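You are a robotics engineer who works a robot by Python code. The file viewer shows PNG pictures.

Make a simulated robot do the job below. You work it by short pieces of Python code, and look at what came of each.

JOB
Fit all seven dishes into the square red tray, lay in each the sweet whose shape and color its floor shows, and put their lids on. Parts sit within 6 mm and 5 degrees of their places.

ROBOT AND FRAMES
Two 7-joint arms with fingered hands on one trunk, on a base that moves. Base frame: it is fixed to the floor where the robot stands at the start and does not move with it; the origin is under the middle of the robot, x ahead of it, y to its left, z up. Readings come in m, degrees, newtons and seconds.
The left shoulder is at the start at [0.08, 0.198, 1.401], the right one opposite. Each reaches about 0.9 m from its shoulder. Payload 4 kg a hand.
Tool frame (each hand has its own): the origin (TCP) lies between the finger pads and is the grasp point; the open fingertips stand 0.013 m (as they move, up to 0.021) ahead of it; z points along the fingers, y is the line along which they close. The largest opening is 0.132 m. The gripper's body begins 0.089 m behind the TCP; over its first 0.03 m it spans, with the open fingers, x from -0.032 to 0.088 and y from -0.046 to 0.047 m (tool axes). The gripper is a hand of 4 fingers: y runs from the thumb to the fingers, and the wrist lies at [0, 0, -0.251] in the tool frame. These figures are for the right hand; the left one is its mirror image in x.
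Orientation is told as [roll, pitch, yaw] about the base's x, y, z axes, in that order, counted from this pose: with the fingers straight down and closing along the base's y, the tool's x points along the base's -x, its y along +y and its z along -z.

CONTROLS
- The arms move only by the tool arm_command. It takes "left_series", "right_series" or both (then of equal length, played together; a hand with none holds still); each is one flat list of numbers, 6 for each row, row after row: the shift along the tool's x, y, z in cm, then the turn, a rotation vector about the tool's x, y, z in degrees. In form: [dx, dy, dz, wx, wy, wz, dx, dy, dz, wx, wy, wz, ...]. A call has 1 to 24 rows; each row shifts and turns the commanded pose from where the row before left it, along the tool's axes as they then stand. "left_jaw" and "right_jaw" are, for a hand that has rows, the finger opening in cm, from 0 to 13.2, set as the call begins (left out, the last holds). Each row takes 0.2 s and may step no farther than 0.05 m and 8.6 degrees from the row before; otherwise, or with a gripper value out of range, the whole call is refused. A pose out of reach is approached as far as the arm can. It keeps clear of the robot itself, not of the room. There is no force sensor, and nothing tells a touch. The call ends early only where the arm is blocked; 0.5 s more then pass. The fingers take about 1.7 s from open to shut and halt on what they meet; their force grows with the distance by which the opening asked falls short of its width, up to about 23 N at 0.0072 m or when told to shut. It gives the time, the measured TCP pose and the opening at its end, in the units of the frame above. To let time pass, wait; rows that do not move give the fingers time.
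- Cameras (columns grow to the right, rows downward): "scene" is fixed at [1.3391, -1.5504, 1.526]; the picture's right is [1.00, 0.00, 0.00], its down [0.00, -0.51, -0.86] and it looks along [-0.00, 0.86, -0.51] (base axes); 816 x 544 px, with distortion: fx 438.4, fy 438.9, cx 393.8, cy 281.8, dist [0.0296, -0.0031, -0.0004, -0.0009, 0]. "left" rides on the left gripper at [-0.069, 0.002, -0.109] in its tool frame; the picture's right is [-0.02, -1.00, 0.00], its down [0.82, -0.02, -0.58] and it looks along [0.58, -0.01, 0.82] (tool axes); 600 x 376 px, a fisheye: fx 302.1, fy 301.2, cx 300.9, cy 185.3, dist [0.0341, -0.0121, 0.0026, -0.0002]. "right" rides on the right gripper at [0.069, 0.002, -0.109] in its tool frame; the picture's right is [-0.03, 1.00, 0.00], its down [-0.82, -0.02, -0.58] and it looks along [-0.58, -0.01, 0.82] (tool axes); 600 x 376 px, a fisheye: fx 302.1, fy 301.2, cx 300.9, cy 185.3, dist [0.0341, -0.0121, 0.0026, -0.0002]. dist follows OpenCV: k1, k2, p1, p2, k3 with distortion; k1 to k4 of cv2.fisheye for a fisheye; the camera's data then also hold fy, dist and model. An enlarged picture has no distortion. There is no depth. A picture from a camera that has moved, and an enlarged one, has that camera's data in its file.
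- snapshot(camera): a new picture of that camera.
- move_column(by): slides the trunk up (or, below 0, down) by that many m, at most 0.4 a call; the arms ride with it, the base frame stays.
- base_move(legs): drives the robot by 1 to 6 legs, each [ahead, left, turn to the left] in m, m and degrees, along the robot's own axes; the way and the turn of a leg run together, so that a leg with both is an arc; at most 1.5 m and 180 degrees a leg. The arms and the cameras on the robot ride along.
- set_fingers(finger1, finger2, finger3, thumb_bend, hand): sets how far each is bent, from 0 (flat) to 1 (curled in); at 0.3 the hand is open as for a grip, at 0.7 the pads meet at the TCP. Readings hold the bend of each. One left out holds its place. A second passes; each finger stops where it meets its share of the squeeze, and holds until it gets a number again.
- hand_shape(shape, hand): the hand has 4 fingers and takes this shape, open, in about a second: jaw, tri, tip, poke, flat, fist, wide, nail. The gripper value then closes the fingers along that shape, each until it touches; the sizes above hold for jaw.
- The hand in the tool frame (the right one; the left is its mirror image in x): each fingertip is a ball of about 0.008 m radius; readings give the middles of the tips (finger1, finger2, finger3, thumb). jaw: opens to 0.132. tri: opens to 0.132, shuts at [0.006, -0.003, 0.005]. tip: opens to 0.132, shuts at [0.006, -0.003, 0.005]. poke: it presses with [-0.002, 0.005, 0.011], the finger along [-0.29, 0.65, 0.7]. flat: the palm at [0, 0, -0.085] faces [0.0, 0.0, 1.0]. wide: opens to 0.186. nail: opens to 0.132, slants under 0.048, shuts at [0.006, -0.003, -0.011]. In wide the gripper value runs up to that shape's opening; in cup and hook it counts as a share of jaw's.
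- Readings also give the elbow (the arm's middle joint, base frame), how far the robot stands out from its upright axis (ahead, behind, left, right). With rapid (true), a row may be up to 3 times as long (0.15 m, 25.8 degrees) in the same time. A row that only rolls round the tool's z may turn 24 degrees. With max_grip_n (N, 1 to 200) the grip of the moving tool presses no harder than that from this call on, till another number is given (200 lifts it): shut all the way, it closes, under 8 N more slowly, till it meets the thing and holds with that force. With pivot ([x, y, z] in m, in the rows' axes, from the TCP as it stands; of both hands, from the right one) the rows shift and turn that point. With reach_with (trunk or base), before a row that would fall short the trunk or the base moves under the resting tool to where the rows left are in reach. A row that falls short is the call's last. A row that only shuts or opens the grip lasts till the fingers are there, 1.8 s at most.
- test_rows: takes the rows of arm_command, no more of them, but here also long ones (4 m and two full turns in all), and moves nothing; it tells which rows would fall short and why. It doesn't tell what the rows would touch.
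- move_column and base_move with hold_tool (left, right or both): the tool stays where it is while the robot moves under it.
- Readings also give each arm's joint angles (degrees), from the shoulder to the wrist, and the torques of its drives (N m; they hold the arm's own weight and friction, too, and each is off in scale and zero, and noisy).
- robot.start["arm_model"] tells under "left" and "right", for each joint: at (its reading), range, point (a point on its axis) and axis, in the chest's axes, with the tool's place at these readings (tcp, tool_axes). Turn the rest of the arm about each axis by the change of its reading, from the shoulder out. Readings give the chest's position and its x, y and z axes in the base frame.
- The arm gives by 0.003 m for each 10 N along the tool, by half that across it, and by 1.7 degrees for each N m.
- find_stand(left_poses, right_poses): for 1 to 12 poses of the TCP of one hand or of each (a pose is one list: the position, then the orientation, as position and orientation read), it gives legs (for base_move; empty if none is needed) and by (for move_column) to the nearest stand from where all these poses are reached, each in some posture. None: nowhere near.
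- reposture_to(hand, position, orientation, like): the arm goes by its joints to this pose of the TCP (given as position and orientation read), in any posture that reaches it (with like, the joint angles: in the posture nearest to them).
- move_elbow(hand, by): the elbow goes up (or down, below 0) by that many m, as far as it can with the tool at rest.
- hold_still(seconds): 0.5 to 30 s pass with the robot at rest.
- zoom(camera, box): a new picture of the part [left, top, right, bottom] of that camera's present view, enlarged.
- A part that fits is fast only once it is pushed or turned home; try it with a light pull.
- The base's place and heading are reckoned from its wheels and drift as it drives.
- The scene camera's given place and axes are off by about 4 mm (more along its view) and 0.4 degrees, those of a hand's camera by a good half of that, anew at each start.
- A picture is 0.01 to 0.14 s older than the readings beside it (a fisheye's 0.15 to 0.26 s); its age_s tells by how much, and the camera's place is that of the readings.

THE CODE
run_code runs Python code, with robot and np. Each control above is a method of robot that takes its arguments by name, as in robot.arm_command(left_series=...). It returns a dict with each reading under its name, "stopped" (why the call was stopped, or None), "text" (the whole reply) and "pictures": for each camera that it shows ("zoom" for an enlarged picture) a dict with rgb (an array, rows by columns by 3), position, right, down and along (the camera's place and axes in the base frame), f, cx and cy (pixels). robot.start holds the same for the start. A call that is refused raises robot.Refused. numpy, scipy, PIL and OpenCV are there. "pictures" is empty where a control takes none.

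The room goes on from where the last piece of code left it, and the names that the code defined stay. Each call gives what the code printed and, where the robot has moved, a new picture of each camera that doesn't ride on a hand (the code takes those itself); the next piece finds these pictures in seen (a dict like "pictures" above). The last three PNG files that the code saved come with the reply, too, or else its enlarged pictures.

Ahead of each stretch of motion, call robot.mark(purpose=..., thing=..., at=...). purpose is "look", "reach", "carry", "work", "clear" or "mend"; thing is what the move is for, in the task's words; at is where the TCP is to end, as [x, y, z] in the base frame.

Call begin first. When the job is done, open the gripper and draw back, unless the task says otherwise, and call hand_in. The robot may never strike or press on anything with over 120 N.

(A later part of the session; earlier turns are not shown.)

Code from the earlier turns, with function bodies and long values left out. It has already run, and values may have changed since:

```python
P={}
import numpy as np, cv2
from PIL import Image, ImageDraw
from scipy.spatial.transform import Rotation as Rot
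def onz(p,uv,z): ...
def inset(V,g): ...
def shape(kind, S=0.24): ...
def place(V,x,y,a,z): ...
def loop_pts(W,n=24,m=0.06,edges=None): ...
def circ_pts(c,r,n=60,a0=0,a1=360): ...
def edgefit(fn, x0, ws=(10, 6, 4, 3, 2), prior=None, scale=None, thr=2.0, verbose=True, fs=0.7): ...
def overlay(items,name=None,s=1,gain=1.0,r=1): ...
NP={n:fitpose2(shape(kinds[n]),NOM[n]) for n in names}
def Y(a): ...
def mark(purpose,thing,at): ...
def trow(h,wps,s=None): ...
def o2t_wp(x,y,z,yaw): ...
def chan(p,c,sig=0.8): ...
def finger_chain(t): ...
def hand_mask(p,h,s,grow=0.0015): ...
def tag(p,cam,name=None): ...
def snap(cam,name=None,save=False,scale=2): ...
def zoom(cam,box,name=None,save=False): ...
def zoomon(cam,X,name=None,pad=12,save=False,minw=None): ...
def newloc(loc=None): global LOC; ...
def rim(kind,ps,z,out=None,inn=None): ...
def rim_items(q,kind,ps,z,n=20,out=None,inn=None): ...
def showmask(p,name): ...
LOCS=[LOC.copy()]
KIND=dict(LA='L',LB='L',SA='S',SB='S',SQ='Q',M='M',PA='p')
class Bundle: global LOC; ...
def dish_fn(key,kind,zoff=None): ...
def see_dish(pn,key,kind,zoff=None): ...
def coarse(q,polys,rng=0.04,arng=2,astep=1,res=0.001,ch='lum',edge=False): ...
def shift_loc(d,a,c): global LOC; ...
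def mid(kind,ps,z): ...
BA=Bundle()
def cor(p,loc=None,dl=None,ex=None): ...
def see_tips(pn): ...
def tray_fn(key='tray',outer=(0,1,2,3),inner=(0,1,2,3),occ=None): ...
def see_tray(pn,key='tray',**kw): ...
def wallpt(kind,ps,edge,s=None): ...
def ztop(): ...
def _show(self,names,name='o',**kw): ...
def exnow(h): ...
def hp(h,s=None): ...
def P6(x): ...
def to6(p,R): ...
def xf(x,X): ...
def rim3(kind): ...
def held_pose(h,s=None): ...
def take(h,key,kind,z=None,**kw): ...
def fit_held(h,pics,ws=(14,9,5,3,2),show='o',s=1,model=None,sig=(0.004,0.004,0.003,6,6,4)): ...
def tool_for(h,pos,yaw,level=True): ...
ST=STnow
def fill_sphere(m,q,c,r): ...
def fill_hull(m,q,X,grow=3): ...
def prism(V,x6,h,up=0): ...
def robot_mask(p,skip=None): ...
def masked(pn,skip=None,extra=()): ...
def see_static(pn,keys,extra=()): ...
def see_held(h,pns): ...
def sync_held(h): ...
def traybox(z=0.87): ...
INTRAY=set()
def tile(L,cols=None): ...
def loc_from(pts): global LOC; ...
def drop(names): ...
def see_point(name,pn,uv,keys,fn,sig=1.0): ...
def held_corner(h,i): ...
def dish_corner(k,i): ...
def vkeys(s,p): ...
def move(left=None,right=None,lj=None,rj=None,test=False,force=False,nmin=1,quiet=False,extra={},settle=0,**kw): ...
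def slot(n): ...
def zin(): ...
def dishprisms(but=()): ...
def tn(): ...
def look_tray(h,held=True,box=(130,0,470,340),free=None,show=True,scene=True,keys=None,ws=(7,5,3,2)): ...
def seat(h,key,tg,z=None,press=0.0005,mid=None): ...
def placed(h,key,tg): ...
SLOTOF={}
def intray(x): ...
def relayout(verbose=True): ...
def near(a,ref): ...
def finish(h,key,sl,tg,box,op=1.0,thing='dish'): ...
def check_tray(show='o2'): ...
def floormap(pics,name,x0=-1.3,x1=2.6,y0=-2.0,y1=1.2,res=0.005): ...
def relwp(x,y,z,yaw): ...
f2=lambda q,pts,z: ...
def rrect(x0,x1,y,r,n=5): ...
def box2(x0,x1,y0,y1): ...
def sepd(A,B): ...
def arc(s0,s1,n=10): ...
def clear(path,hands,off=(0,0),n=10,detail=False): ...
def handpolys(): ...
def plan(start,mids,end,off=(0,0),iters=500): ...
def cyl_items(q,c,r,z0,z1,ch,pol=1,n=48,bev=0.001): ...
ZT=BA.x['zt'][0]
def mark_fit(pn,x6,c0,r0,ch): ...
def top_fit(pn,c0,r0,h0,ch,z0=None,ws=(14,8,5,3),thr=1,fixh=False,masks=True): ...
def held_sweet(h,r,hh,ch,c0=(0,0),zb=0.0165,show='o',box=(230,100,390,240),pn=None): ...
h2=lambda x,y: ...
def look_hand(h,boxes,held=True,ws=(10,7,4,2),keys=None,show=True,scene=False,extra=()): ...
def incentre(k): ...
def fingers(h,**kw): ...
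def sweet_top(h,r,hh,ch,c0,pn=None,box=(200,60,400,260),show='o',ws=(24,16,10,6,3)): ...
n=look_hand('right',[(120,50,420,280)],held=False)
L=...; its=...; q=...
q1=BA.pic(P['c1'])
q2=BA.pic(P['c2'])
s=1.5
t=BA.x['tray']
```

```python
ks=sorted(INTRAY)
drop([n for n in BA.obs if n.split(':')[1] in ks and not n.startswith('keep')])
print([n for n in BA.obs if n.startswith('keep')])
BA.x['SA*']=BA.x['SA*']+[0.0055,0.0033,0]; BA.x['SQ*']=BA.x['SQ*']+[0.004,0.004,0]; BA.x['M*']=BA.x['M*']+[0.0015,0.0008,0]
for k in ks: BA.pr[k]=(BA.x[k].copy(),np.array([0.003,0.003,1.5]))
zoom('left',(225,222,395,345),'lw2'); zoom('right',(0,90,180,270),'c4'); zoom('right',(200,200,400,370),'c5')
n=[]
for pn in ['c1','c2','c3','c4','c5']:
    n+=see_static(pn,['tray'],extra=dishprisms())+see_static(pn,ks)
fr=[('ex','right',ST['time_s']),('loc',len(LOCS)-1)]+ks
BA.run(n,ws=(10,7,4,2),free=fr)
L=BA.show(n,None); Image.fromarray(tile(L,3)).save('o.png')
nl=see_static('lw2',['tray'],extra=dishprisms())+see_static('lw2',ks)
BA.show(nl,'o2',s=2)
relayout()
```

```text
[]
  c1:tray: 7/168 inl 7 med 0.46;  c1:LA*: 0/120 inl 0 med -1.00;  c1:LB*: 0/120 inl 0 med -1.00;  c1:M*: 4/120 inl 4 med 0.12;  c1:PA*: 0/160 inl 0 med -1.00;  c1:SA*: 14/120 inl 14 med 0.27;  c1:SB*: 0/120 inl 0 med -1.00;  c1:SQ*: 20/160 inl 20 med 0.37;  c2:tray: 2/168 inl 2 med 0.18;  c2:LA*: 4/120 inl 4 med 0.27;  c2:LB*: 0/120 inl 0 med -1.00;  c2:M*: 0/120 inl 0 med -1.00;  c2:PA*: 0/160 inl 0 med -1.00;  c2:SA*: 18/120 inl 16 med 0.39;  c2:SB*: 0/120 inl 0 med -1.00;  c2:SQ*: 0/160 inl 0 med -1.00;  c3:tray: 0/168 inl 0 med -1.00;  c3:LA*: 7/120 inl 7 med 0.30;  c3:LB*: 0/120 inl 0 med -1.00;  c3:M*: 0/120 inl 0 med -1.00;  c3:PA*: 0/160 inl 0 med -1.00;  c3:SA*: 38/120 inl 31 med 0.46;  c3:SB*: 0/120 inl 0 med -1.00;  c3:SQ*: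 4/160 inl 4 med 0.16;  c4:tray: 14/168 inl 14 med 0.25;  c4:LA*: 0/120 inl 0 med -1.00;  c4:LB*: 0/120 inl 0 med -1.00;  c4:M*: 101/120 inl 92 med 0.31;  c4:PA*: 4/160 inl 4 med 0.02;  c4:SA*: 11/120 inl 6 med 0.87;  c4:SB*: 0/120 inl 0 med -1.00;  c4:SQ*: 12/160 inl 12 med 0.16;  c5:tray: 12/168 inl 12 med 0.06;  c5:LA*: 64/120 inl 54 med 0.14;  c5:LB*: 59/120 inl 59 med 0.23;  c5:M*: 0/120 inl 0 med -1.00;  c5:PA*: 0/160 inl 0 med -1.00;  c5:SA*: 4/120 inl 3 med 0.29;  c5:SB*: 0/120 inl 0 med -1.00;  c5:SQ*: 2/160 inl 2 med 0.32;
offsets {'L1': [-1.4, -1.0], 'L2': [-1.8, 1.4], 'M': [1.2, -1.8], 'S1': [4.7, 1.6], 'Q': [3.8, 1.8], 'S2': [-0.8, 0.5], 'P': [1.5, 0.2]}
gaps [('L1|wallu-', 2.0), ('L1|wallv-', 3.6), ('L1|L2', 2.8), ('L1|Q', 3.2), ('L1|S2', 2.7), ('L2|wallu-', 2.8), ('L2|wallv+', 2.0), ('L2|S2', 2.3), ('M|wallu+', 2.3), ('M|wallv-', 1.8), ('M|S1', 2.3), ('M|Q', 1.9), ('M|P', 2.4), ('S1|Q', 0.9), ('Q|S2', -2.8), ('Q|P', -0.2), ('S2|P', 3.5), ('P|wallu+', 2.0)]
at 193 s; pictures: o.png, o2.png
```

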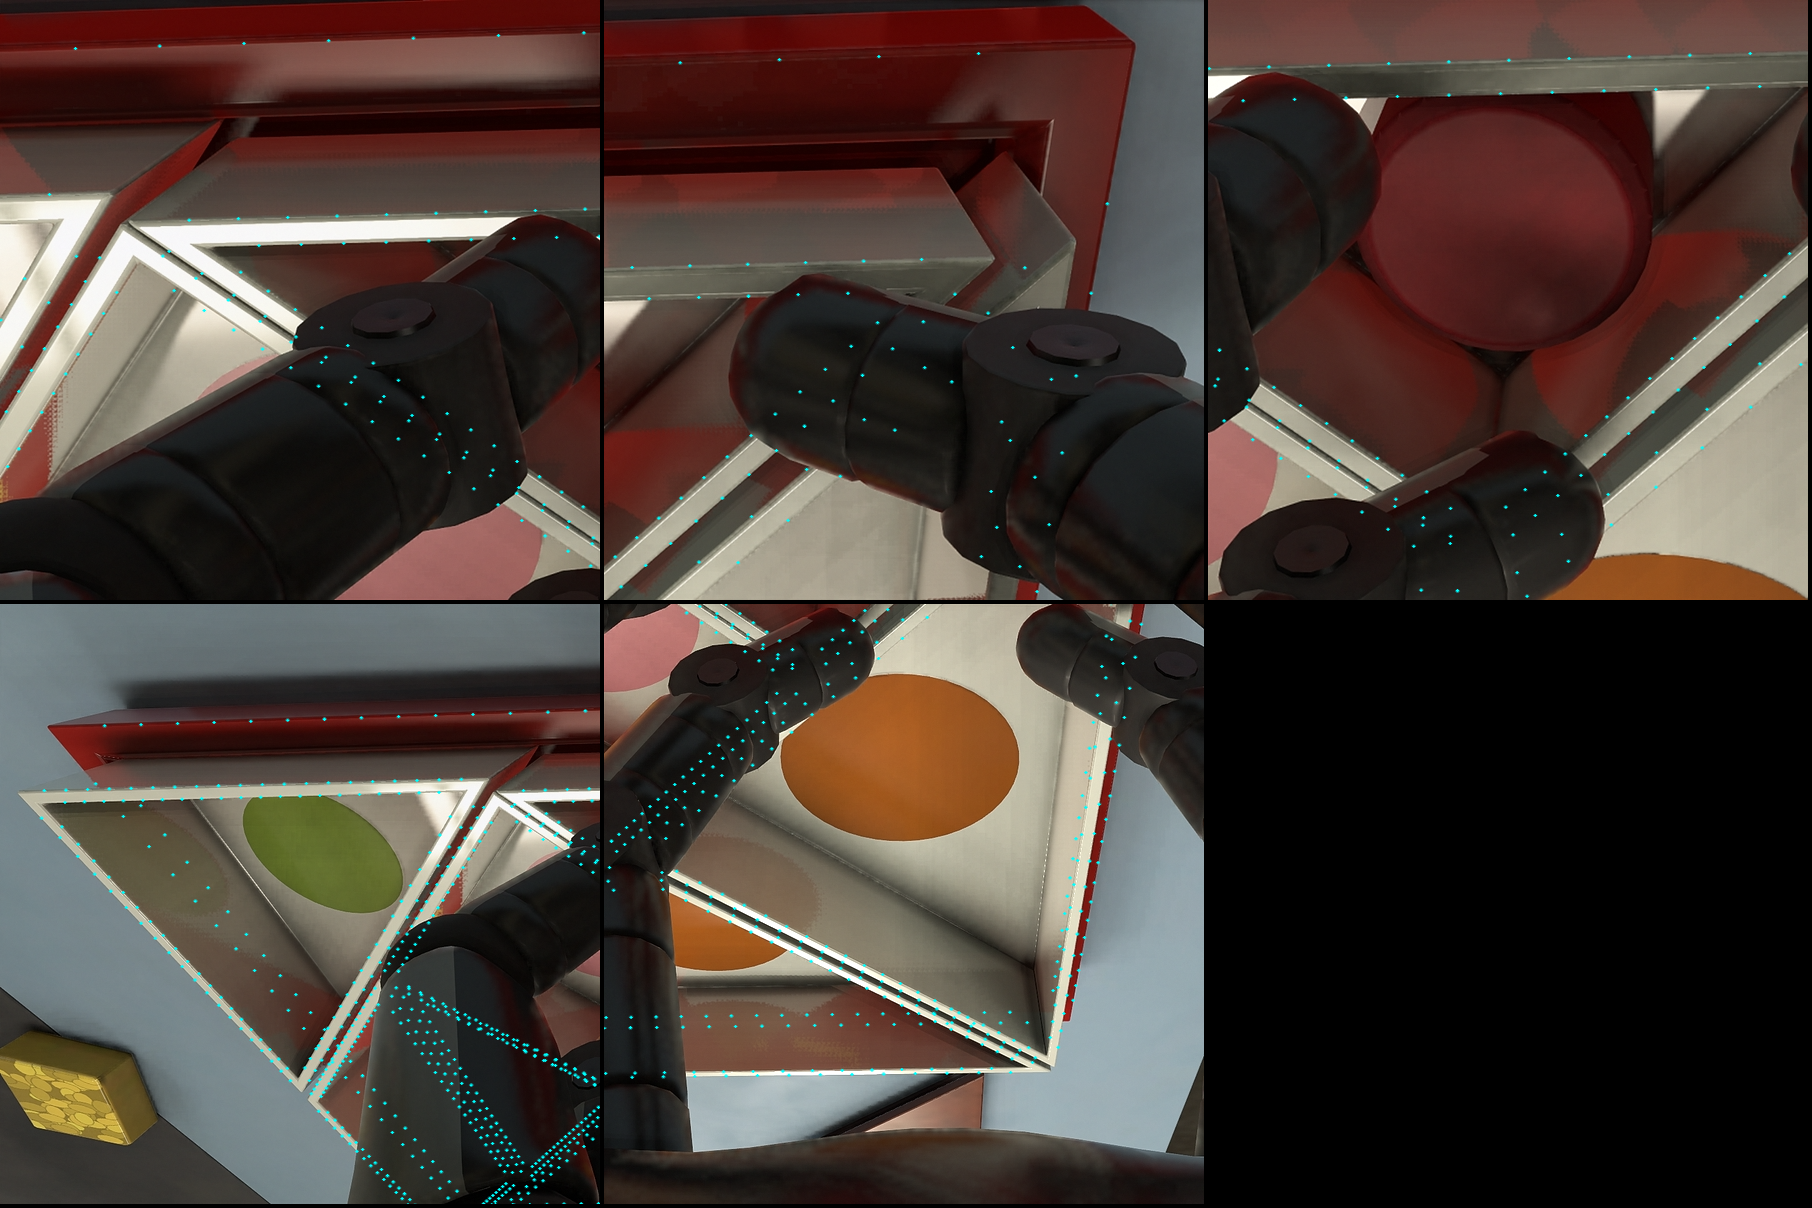

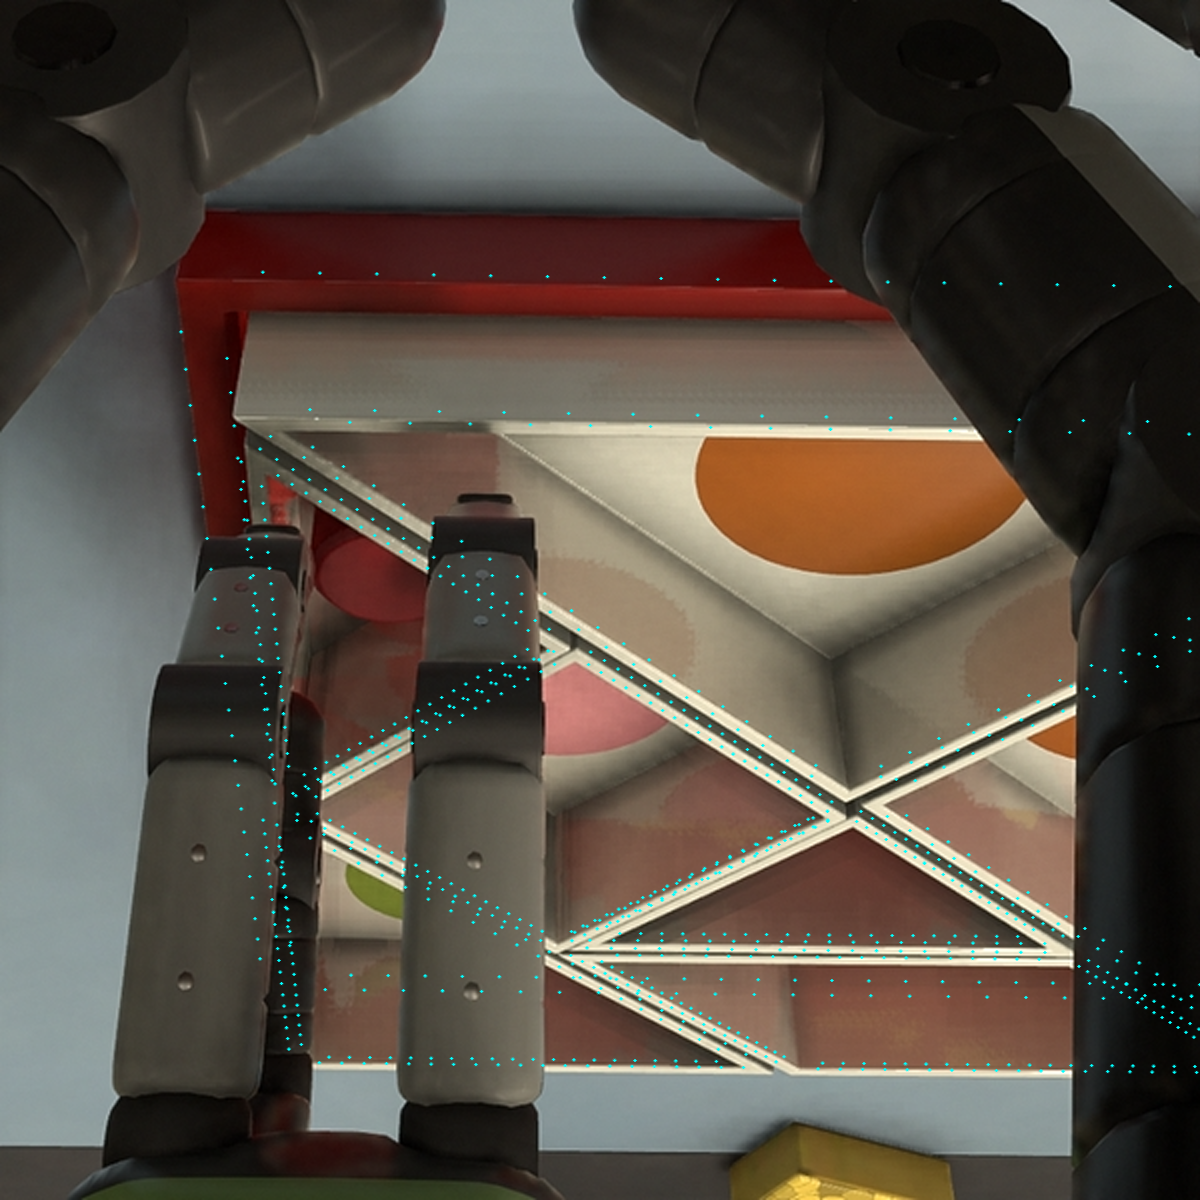

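```python
BA.x['SB*']=BA.x['SB*']+[0.003,0.002,0]; BA.pr['SB*']=(BA.x['SB*'].copy(),np.array([0.003,0.003,1.5]))
exl=('ex','left',ST['time_s'])
BA.x[exl][:3]+=[0,0,0]; BA.pr[exl]=(BA.pr[exl][0],np.array([0.002]*3+[0.15]*3))
BA.run([k for k in nl if k.split(':')[1] in('tray','LA*')],ws=(6,4,3),free=[exl])
BA.run(nl+n,ws=(3,2,2),free=fr+[exl])
BA.show(nl,'o2',s=2); relayout(); BA.p(exl,*ks)
x,it=top_fit('c3',incentre('SA*')+[0,0.002],0.0162,0.0155,'rg',z0=zin()-0.030); print(x.round(4),incentre('SA*').round(4))
```

```text
lw2:tray: 6/168 inl 6 med 0.48;  lw2:LA*: 61/120 inl 61 med 0.22;
  lw2:tray: 6/168 inl 6 med 0.56;  lw2:LA*: 61/120 inl 61 med 0.18;  lw2:LB*: 30/120 inl 30 med 0.22;  lw2:M*: 30/120 inl 29 med 0.24;  lw2:PA*: 104/160 inl 104 med 0.20;  lw2:SA*: 27/120 inl 23 med 0.24;  lw2:SB*: 120/120 inl 104 med 0.24;  lw2:SQ*: 91/160 inl 91 med 0.18;  c1:tray: 7/168 inl 7 med 0.54;  c1:LA*: 0/120 inl 0 med -1.00;  c1:LB*: 0/120 inl 0 med -1.00;  c1:M*: 5/120 inl 4 med 0.06;  c1:PA*: 0/160 inl 0 med -1.00;  c1:SA*: 20/120 inl 20 med 0.21;  c1:SB*: 0/120 inl 0 med -1.00;  c1:SQ*: 20/160 inl 20 med 0.48;  c2:tray: 2/168 inl 2 med 0.06;  c2:LA*: 4/120 inl 4 med 0.18;  c2:LB*: 0/120 inl 0 med -1.00;  c2:M*: 0/120 inl 0 med -1.00;  c2:PA*: 0/160 inl 0 med -1.00;  c2:SA*: 18/120 inl 16 med 0.42;  c2:SB*: 0/120 inl 0 med -1.00;  c2:SQ*: 0/160 inl 0 med -1.00;  c3:tray: 0/168 inl 0 med -1.00;  c3:LA*: 7/120 inl 7 med 0.38;  c3:LB*: 0/120 inl 0 med -1.00;  c3:M*: 0/120 inl 0 med -1.00;  c3:PA*: 0/160 inl 0 med -1.00;  c3:SA*: 39/120 inl 28 med 0.38;  c3:SB*: 0/120 inl 0 med -1.00;  c3:SQ*: 4/160 inl 4 med 0.33;  c4:tray: 14/168 inl 14 med 0.28;  c4:LA*: 0/120 inl 0 med -1.00;  c4:LB*: 0/120 inl 0 med -1.00;  c4:M*: 101/120 inl 94 med 0.29;  c4:PA*: 4/160 inl 4 med 0.02;  c4:SA*: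 6/120 inl 6 med 0.39;  c4:SB*: 0/120 inl 0 med -1.00;  c4:SQ*: 12/160 inl 12 med 0.13;  c5:tray: 12/168 inl 12 med 0.04;  c5:LA*: 65/120 inl 55 med 0.34;  c5:LB*: 59/120 inl 59 med 0.26;  c5:M*: 0/120 inl 0 med -1.00;  c5:PA*: 0/160 inl 0 med -1.00;  c5:SA*: 3/120 inl 3 med 0.23;  c5:SB*: 0/120 inl 0 med -1.00;  c5:SQ*: 2/160 inl 2 med 0.24;
offsets {'L1': [-1.4, -0.8], 'L2': [-1.6, 1.5], 'M': [1.2, -1.8], 'S1': [4.7, 1.6], 'Q': [3.8, 1.8], 'S2': [1.8, 2.2], 'P': [1.9, 0.7]}
gaps [('L1|wallu-', 2.0), ('L1|L2', 2.8), ('L1|Q', 3.3), ('L2|wallu-', 2.9), ('L2|wallv+', 1.8), ('L2|S2', 3.3), ('M|wallu+', 2.2), ('M|wallv-', 1.7), ('M|S1', 2.3), ('M|Q', 1.9), ('M|P', 2.0), ('S1|Q', 0.9), ('Q|S2', 0.3), ('Q|P', 0.6), ('S2|P', 1.4), ('P|wallu+', 1.4)]
('ex', 'left', 192.6) [-0.0021 -0.0022 -0.001  -0.0441 -0.1323  0.0403] +- [0.0006 0.0005 0.0007 0.089  0.0655 0.0868]
LA* [  0.1157   0.2844 -89.834 ] +- [0.0001 0.0002 0.0843]
LB* [   0.1953    0.3668 -179.8179] +- [0.0002 0.0002 0.1621]
M* [   0.2783    0.2035 -135.0522] +- [0.0002 0.0001 0.0704]
PA* [  0.2889   0.316  -89.5017] +- [0.0003 0.0003 0.2768]
SA* [0.1418 0.1868 0.001 ] +- [0.0001 0.0001 0.0697]
SB* [ 0.2388  0.2875 90.1203] +- [0.0002 0.0003 0.2807]
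SQ* [ 0.2009  0.227  45.0889] +- [0.0002 0.0001 0.1435]
  fit: 25/72 pts, inl 16, med 0.76px
[0.1419 0.1939 0.0158 0.0158] [0.1418 0.1917]
at 193 s; pictures: o2.png
```

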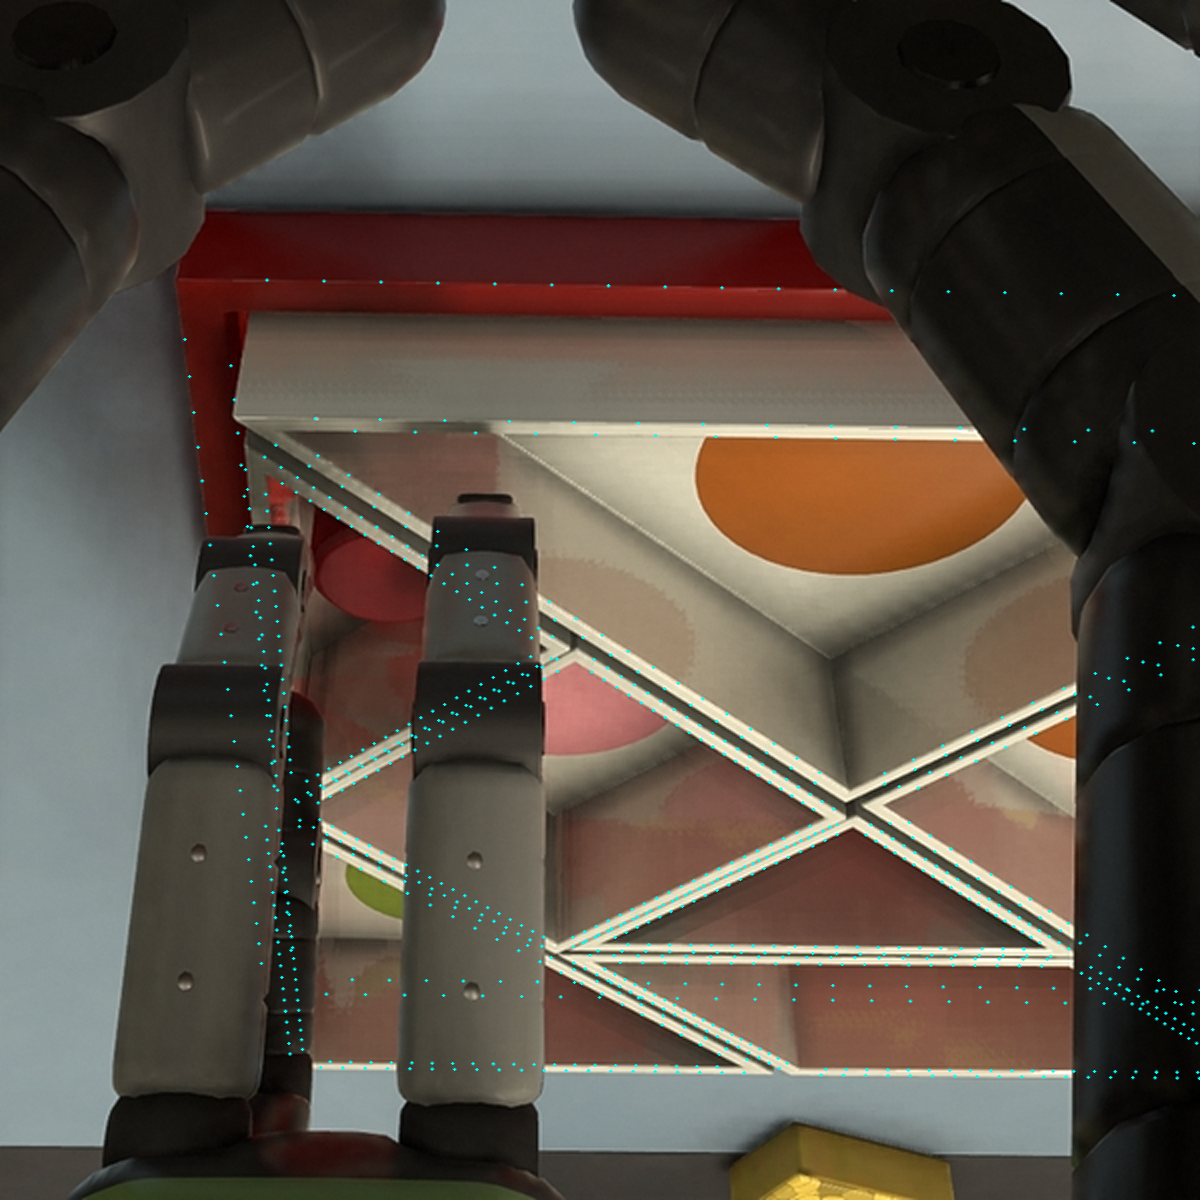

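```python
X=np.array([[0.474+a,0.32+b,z] for a in(-.04,.04) for b in (-.04,.04) for z in (ZT,ZT+0.02)])
zoomon('right',X,'yr',pad=4); zoomon('left',X,'yl',pad=4); zoomon('scene',X,'ys')
Image.fromarray(tile([cv2.resize(P[k]['rgb'],None,fx=1.3,fy=1.3) for k in('yr','yl','ys')])).save('o.png')
print([P[k]['rgb'].shape for k in('yr','yl','ys')])
zoomon('scene',np.array([[0.3,0,0.85],[0.9,0,0.85],[0.3,0.5,0.85],[0.9,0.5,1.05]]),'s1',save=True)
```

```text
[(600, 600, 3), (600, 600, 3), (542, 816, 3)]
at 193 s; pictures: o.png, s1.png
```

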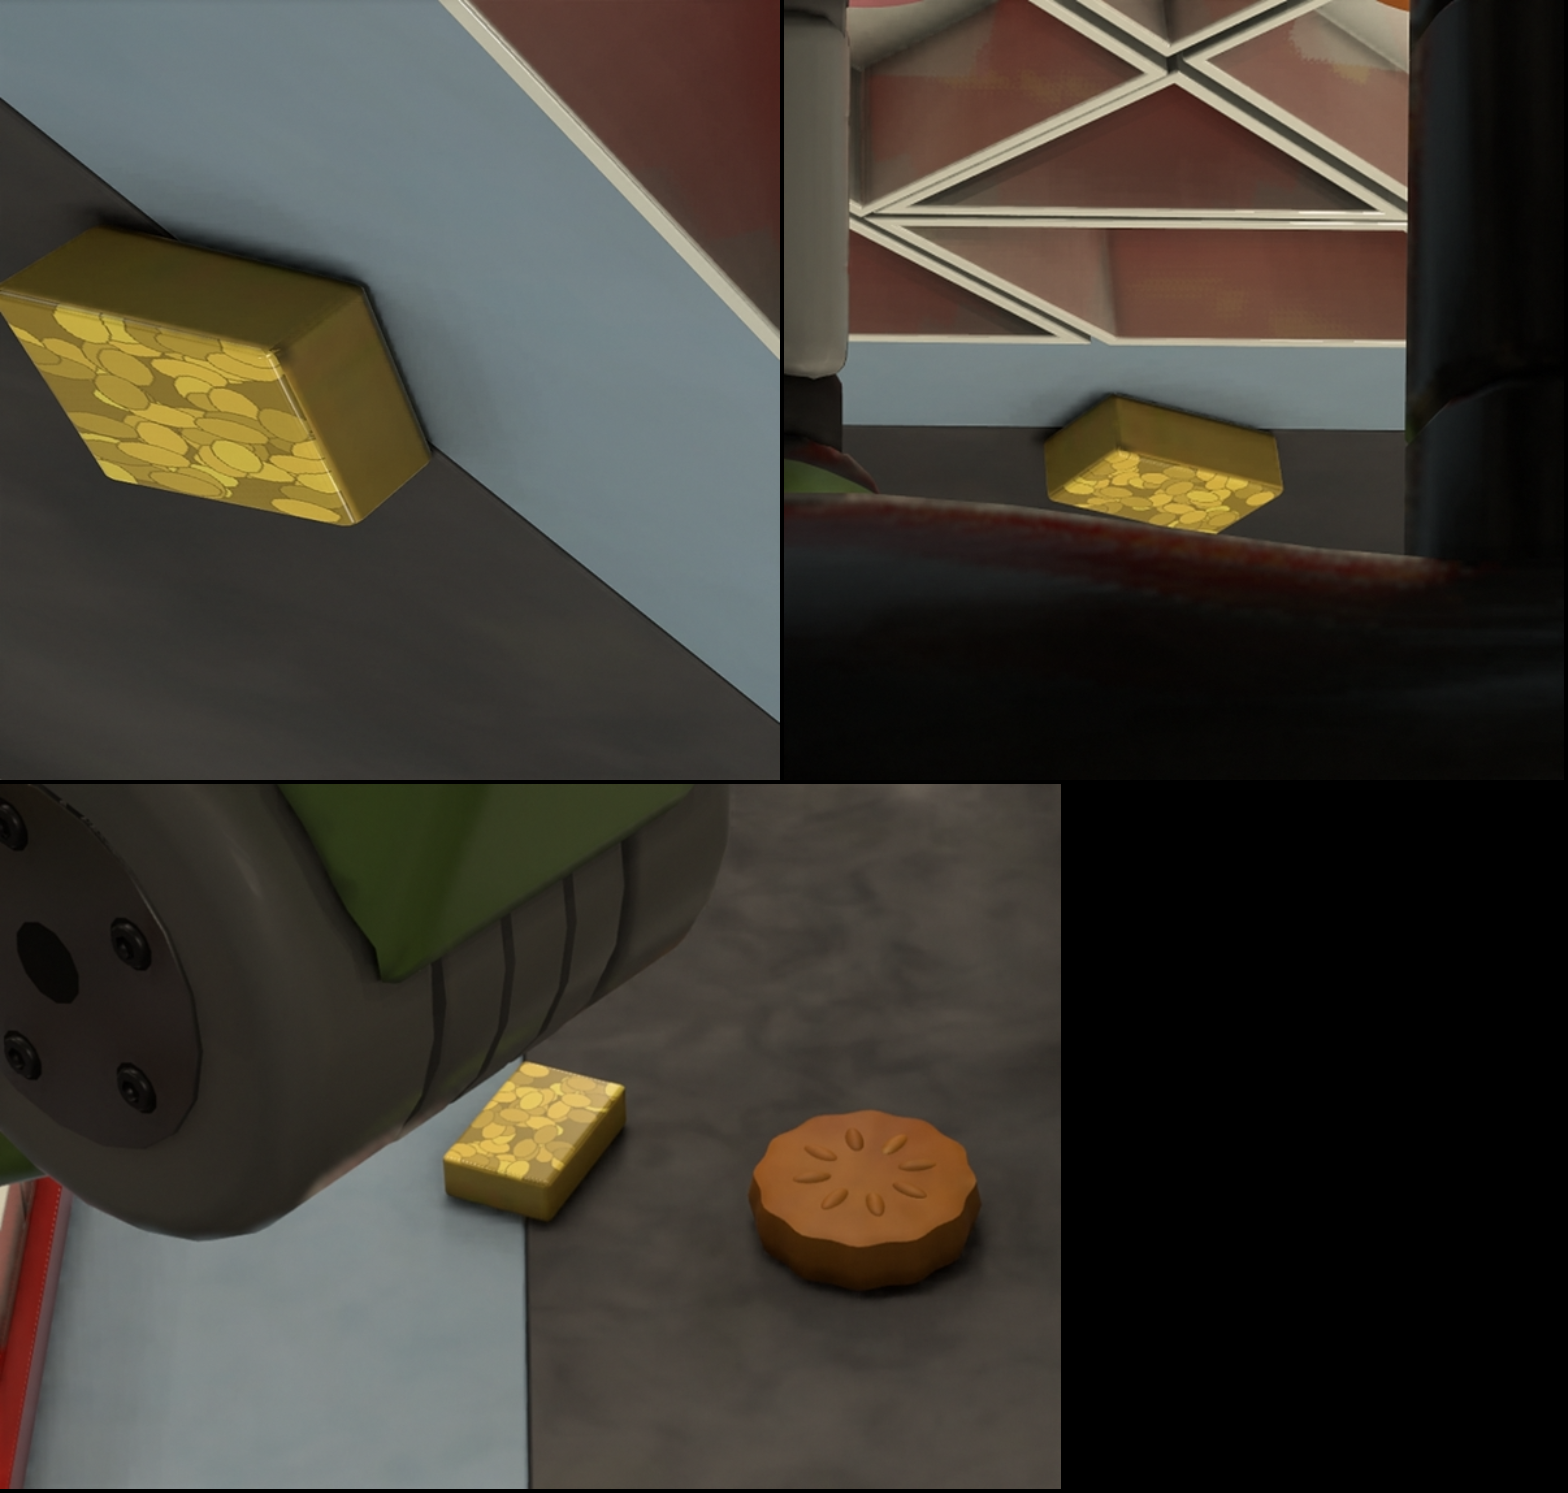

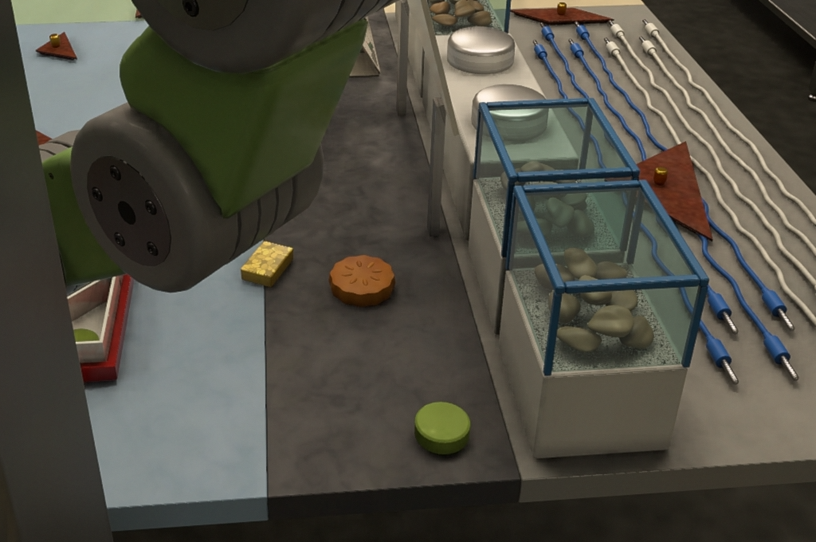

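```python
def box_items(q,x6,L,W,H,ch='yel',n=16,bev=0.0003):
    """silhouette edges of a box (origin: middle of its foot; long side along its x)"""
    V=np.array([[-L/2,-W/2],[L/2,-W/2],[L/2,W/2],[-L/2,W/2]]); V=inset(V,bev); p,R=P6(x6); o=R.T@(q['position']-p); out=[]
    face=[]
    for i in range(4):
        t=V[(i+1)%4]-V[i]; face.append((o[:2]-V[i])@np.array([t[1],-t[0]])>0)
    for i in range(4):
        z=bev if face[i] else H-bev
        X,T=loop_pts(xf(x6,place(V,0,0,0,z)),n,0.12,edges=[i]); out.append((q,X,T,ch,1))
    return out
qs=[BA.pic(masked(k)) for k in('yr','yl','ys')]
print(onz(qs[2],np.array([(444,1160-784),(550,1184-784),(626,1085-784),(522,1061-784)])/1.3,ZT+0.015).round(4))
C=onz(qs[2],np.array([(444,1160-784),(550,1184-784),(626,1085-784),(522,1061-784)])/1.3,ZT+0.015)
d=C[2]-C[1]; x0=np.r_[C.mean(0)[:2],np.degrees(np.arctan2(d[1],d[0])),np.linalg.norm(d),np.linalg.norm(C[1]-C[0]),0.015,0,0,0,0]
def fn(x): return [it for i,q in enumerate(qs) for it in box_items(q,[*(x[:2]+(x[6+2*i:8+2*i] if i<2 else 0)),ZT,0,0,x[2]],*x[3:6])]
x=edgefit(fn,x0,ws=(25,14,8,4,3),scale=[1e-3,1e-3,1]+[1e-3]*7,prior=lambda x:x[6:]/0.002); print(x.round(4)); overlay(fn(x),'o')
YB=x[:6].copy()
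print([k for k in P if P[k].get('cam')=='scene'])
```

```text
[[0.4462 0.3026 0.866 ]
 [0.4794 0.2875 0.866 ]
 [0.5049 0.3379 0.866 ]
 [0.4711 0.3542 0.866 ]]
  fit: 136/192 pts, inl 123, med 0.16px
[ 0.4755  0.32   62.9097  0.0573  0.0366  0.0157 -0.0013  0.0008 -0.0002  0.0022]
['S0', 's_a', 's_b', 's_c', 's_d', 's_e', 's_f', 's_g', 's_h', 's_k', 's_m', 's_S0', 'S4z', 'S5z', 'S6z', 'S10a', 'S10b', 's34.4', 's39.9', 's42.9', 's51.5', 'st51.5', 's56.4', 'st67.4', 's77.4', 'st86.3', 's93.8', 's95.8', 'sc', 'st101.1', 's104.8', 'st113.7', 'SF', 'sM', 'sRB', 'sRA', 'sRt', 'ys', 's1']
at 193 s; pictures: o.png
```

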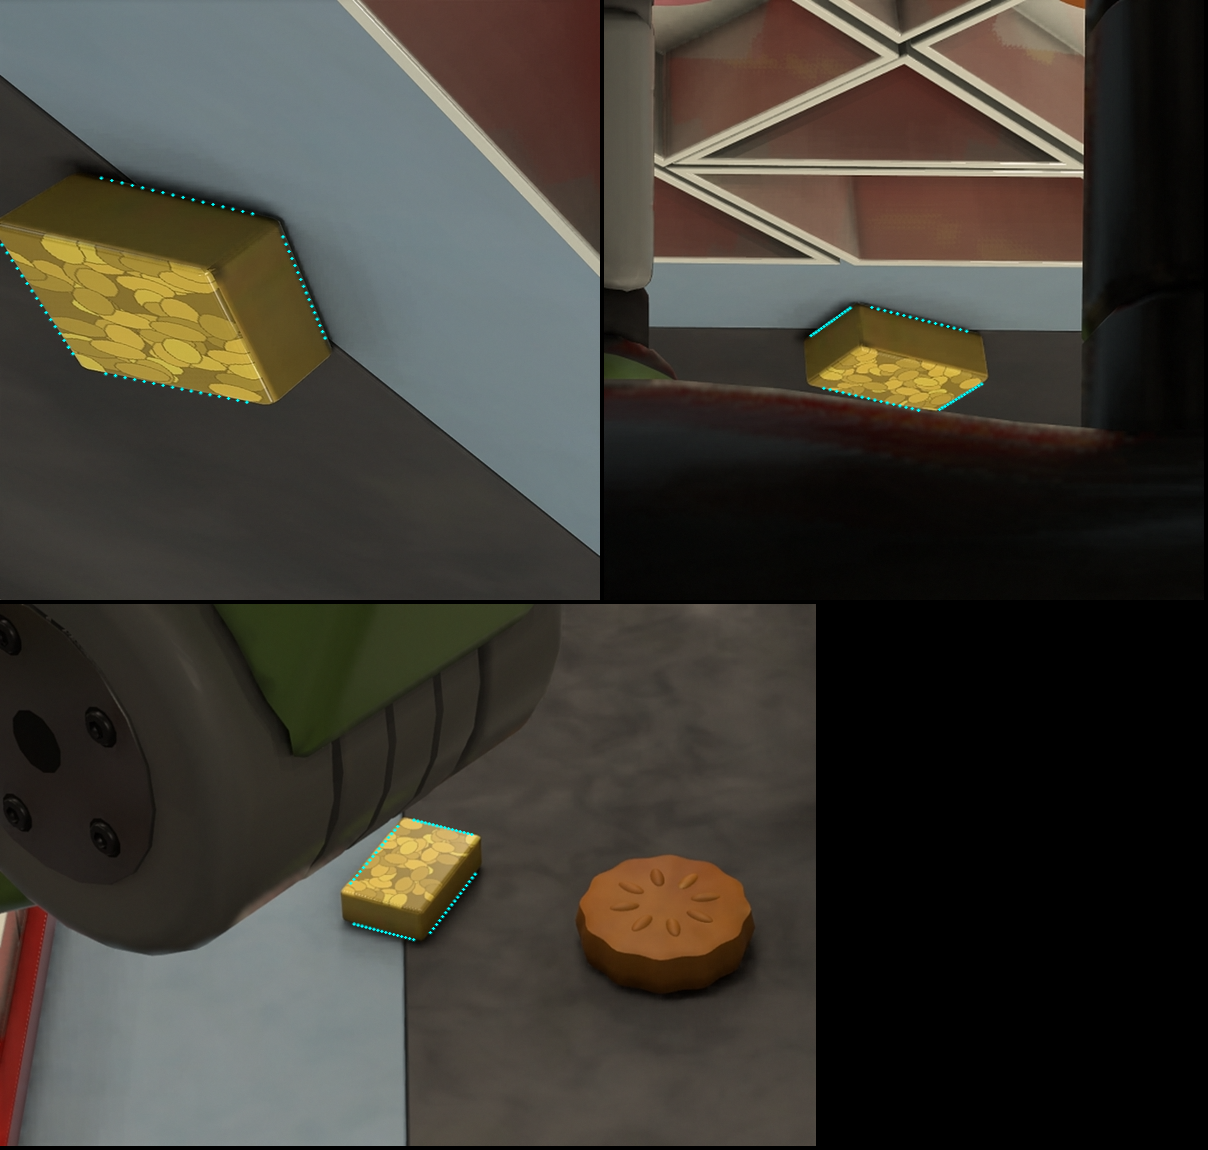

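```python
c=np.r_[BA.x['SQ*'][:2],zin()-0.001]; d=np.array([-1,-1,0])/np.sqrt(2); p0=hp('right')[0]
mark('mend','square dish and small dish',c+d*0.0178)
move(right=[(p0+[0.004,0.002,0.008],86,0.06),(c+d*0.004+[0,0,0.024],48,0.15),(c+d*0.006+[0,0,0.008],45,0.06),(c+d*0.007,45,0.04),(c+d*0.0178,45,0.018)],rj=0.8,settle=2)
print(ST['right_fingertips'])
snap('right','r',save=True)
```

```text
right [0.1903 0.2165 0.8918] [ 0.4  0.2 45.3] gap 0.0074 q [-40.6, 17.0, 20.6, 61.4, 137.9, 122.3, 132.3]
base [ 0.307 -0.238 89.198] chest z 1.4026 t 195.6 stopped None
[[0.0182, 0.0118, 0.0055], [-0.0182, 0.0122, 0.0053], [-0.0174, -0.0115, 0.0043], [0.0188, -0.0121, 0.0051]]
at 196 s; pictures: scene, r.png
```

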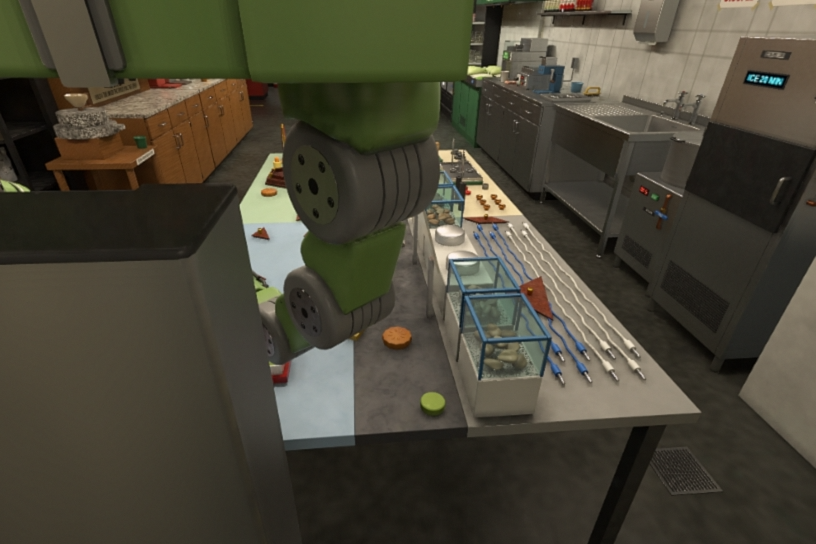

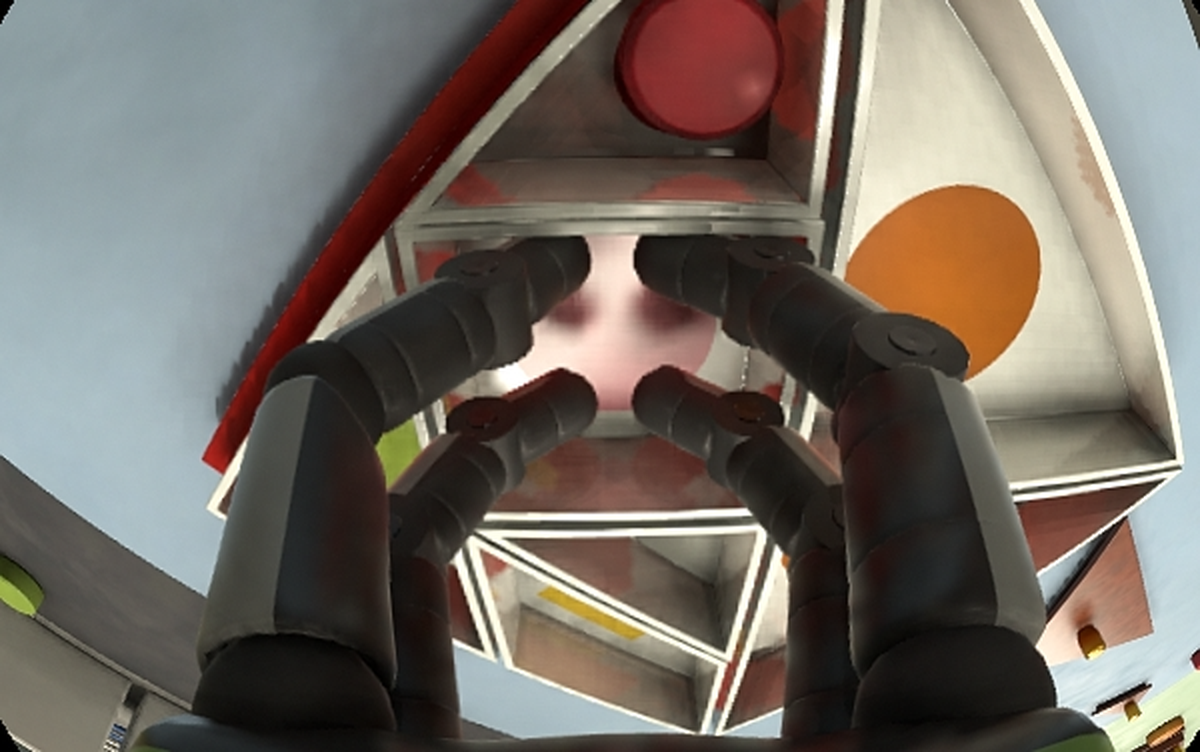

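```python
def refit(pns,guess={},ws=(8,5,3,2),sig=0.003,keys=None,extra=(),show='o',s=1):
    """re-measure the dishes in the tray (they may have moved) from these hand/scene pictures"""
    ks=sorted(INTRAY) if keys is None else keys
    drop([n for n in BA.obs if n.split(':')[1] in ks])
    for k in ks:
        BA.x[k]=BA.x[k]+guess.get(k,0); BA.pr[k]=(BA.x[k].copy(),np.array([sig if k in guess else 0.0005]*2+[1.0 if k in guess else 0.3]))
    n=[]
    for pn in pns: n+=see_static(pn,['tray'],extra=dishprisms()+list(extra))+see_static(pn,ks,extra=extra)
    fr=list({('ex',P[pn]['cam'],P[pn]['st']['time_s']) for pn in pns if P[pn]['cam']!='scene'})+[('loc',len(LOCS)-1)]+ks
    for w in ws: BA.match(n,w); BA.solve(fr,2)
    r=np.concatenate([BA.res(BA.obs[k],BA.x) for k in n]); print('pts',len(r),'inl',np.sum(np.abs(r)<1),'med',np.median(np.abs(r)).round(2))
    relayout(); print('angles',{SLOTOF[k]:round(float((intray(BA.x[k])[2]-NP[SLOTOF[k]][2]+45)%90-45),2) for k in ks})
    if show: BA.show(n,show,s=s)
    return n
zoom('right',(150,0,450,200),'c1'); zoom('right',(190,190,420,376),'c2'); zoom('right',(380,0,600,300),'c3'); zoom('left',(225,222,395,345),'lw2')
n=refit(['c1','c2','c3','lw2'],{'SQ*':np.array([-0.003,-0.003,0]),'SA*':np.array([-0.0025,-0.0025,0])},s=1.4)
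```

```text
pts 1435 inl 1397 med 0.21
offsets {'L1': [-1.1, -0.3], 'L2': [-1.2, 1.9], 'M': [1.4, -1.5], 'S1': [2.4, -0.5], 'Q': [1.2, -0.4], 'S2': [1.8, 2.3], 'P': [1.9, 0.5]}
gaps [('L1|wallu-', 2.2), ('L1|L2', 2.9), ('L1|S1', 3.5), ('L1|Q', 2.9), ('L2|wallu-', 3.3), ('L2|wallv+', 1.4), ('L2|S2', 3.2), ('M|wallu+', 2.1), ('M|wallv-', 2.0), ('M|S1', 2.1), ('M|Q', 2.1), ('M|P', 2.1), ('S1|wallv-', 2.8), ('S1|Q', 0.6), ('Q|wallv-', 3.5), ('S2|P', 1.3), ('P|wallu+', 1.5)]
angles {'L1': 0.11, 'L2': 0.14, 'M': -0.13, 'P': 0.27, 'S1': -0.32, 'S2': -0.09, 'Q': -0.23}
at 196 s; pictures: o.png
```

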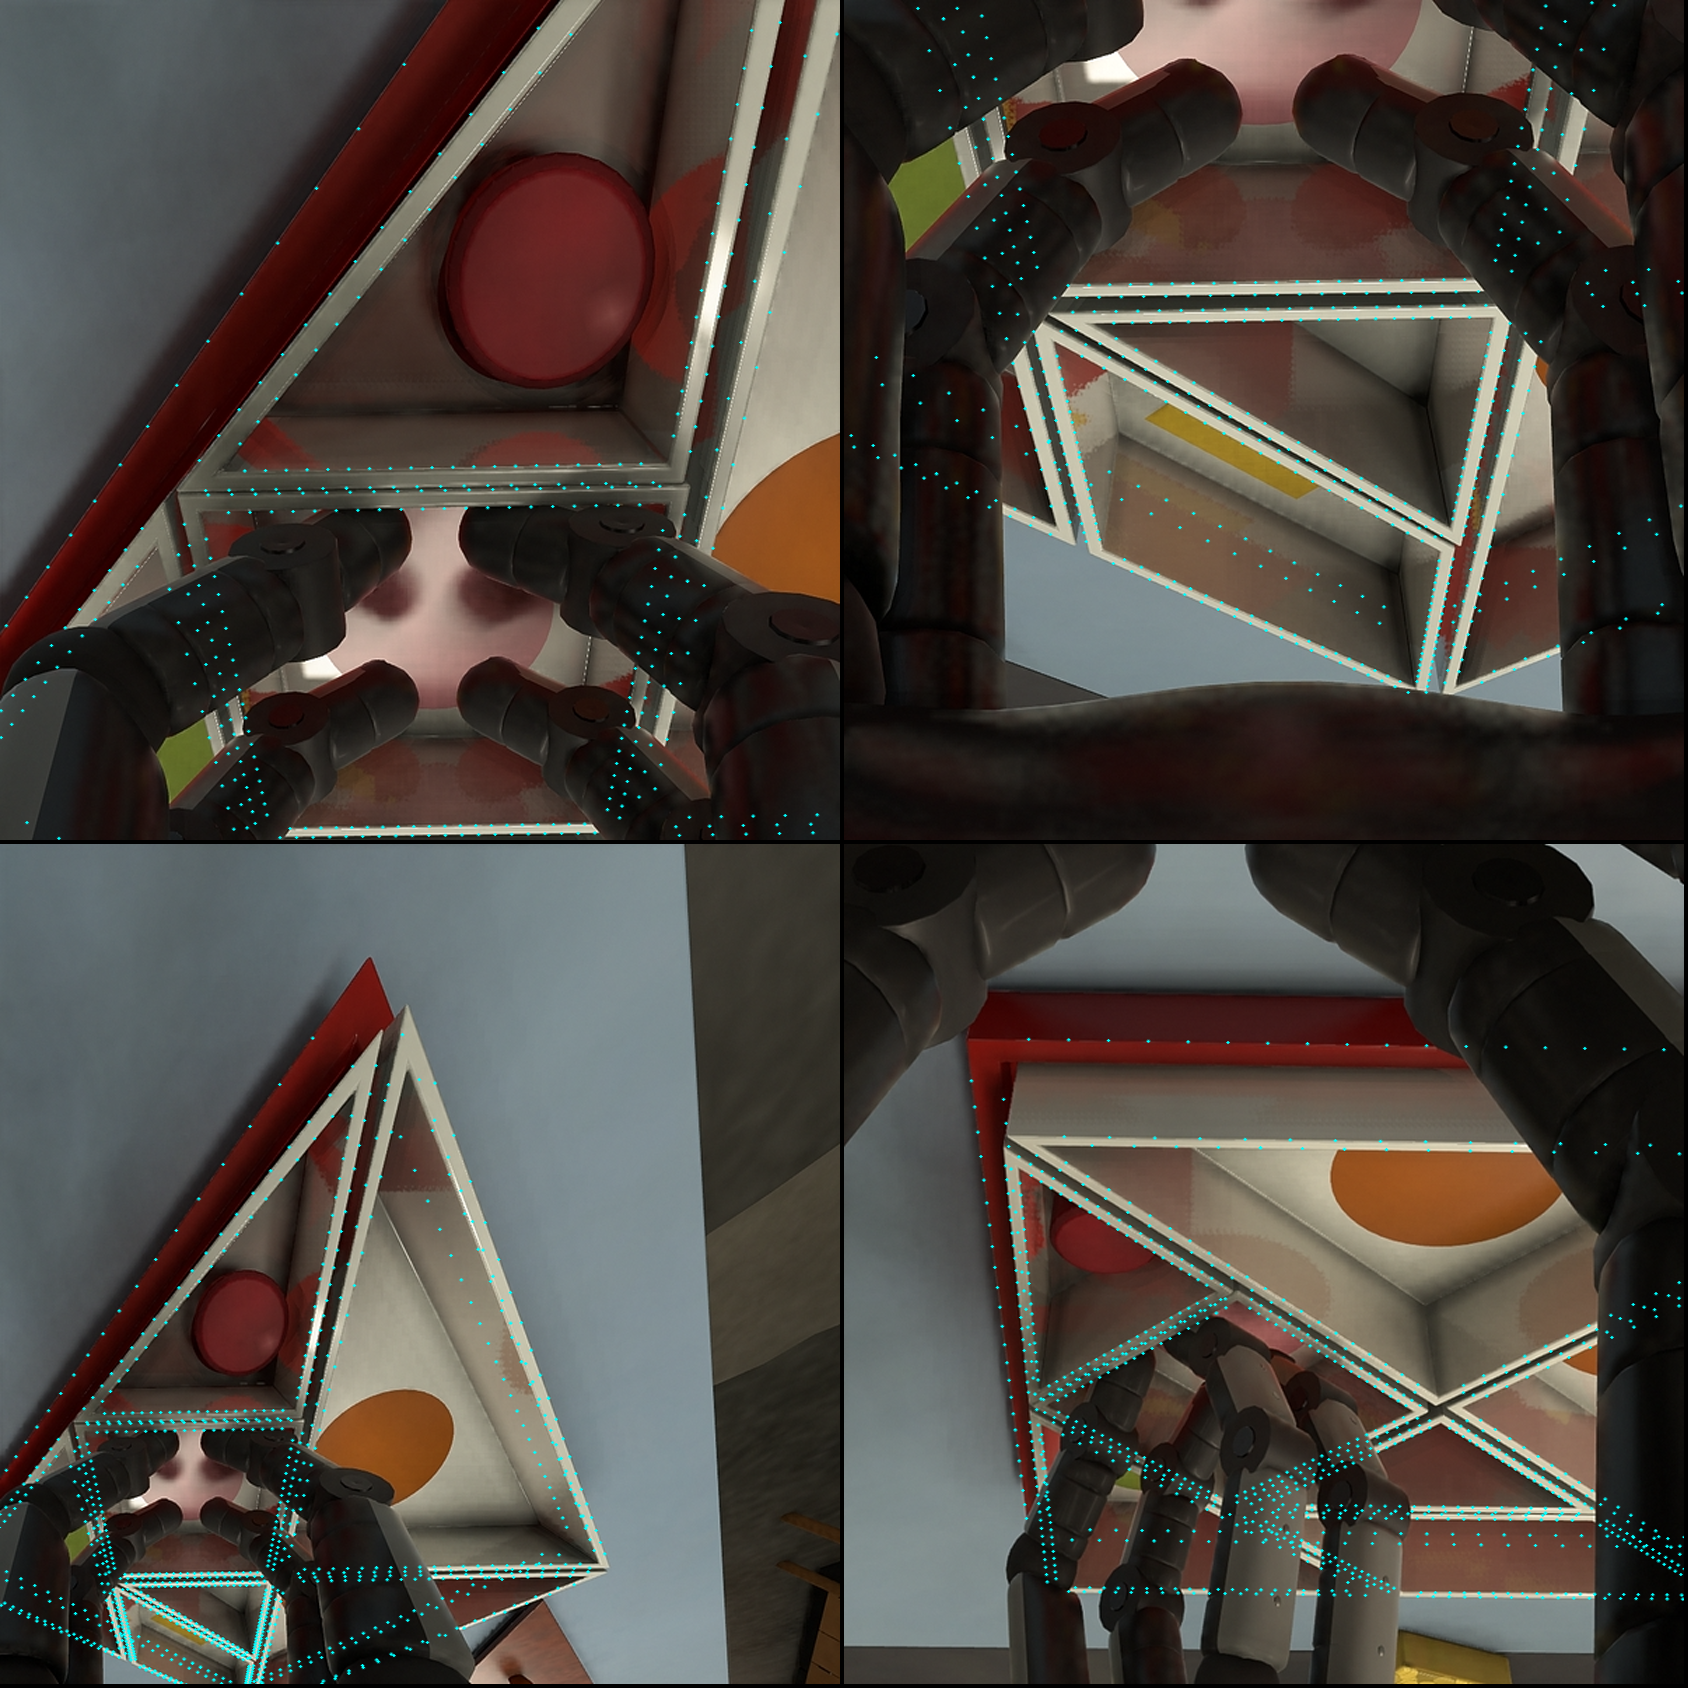

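```python
q=BA.pic(P['c1']); zf=zin()-0.030
fn=lambda x:[(q,*circ_pts([x[0],x[1],zf+0.0145],x[2],60),'rg',1)]
x=edgefit(fn,[*incentre('SA*')+[0,0.002],0.016],ws=(10,6,3),scale=[1e-3]*3); print('red',x.round(4),incentre('SA*').round(4))
q2=BA.pic(P['c2']); s=1.4
print('mark corners',onz(q2,np.array([(1146-844,417),(1299-844,499)])/s,zf).round(4),incentre('PA*'),BA.x['PA*'])
def Yt(yaw,tilt):
    """fingers down at this yaw, wrist leaning toward the tool's -x by tilt"""
    return Y(yaw)@Rot.from_euler('y',tilt,degrees=True).as_matrix()
print(Yt(0,30).round(2))
PB={'right':np.array([-0.018,0,0.005]),'left':np.array([0.018,0,0.005])}   # middle between finger2 and finger3
def pinch_pose(h,c,yaw,tilt=0):
    R=Yt(yaw,tilt if h=='right' else -tilt); return np.array(c)-R@PB[h],R
for yaw in (YB[2]-90,YB[2]+90):
    p,R=pinch_pose('right',[*YB[:2],ZT+0.012],yaw); p0=hp('right')[0]
    print(yaw,move(right=[(p0+[0.003,0.003,0.035],45),(p+[0,0,0.07],R),(p,R)],test=True))
print(ST["right joints allow a turn about the tool's z of"])
```

```text
fit: 22/60 pts, inl 9, med 1.35px
red [0.1389 0.1908 0.0168] [0.1395 0.1896]
mark corners [[0.3059 0.2895 0.8619]
 [0.306  0.3445 0.8619]] [0.2889 0.3158] [  0.2889   0.3158 -89.6782]
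[[-0.87  0.   -0.5 ]
 [ 0.    1.    0.  ]
 [ 0.5   0.   -0.87]]
14 rows: in reach
-27.09029889566513 True
19 rows: in reach
152.90970110433489 True
[40.0, -310.0]
at 196 s; pictures: scene
```

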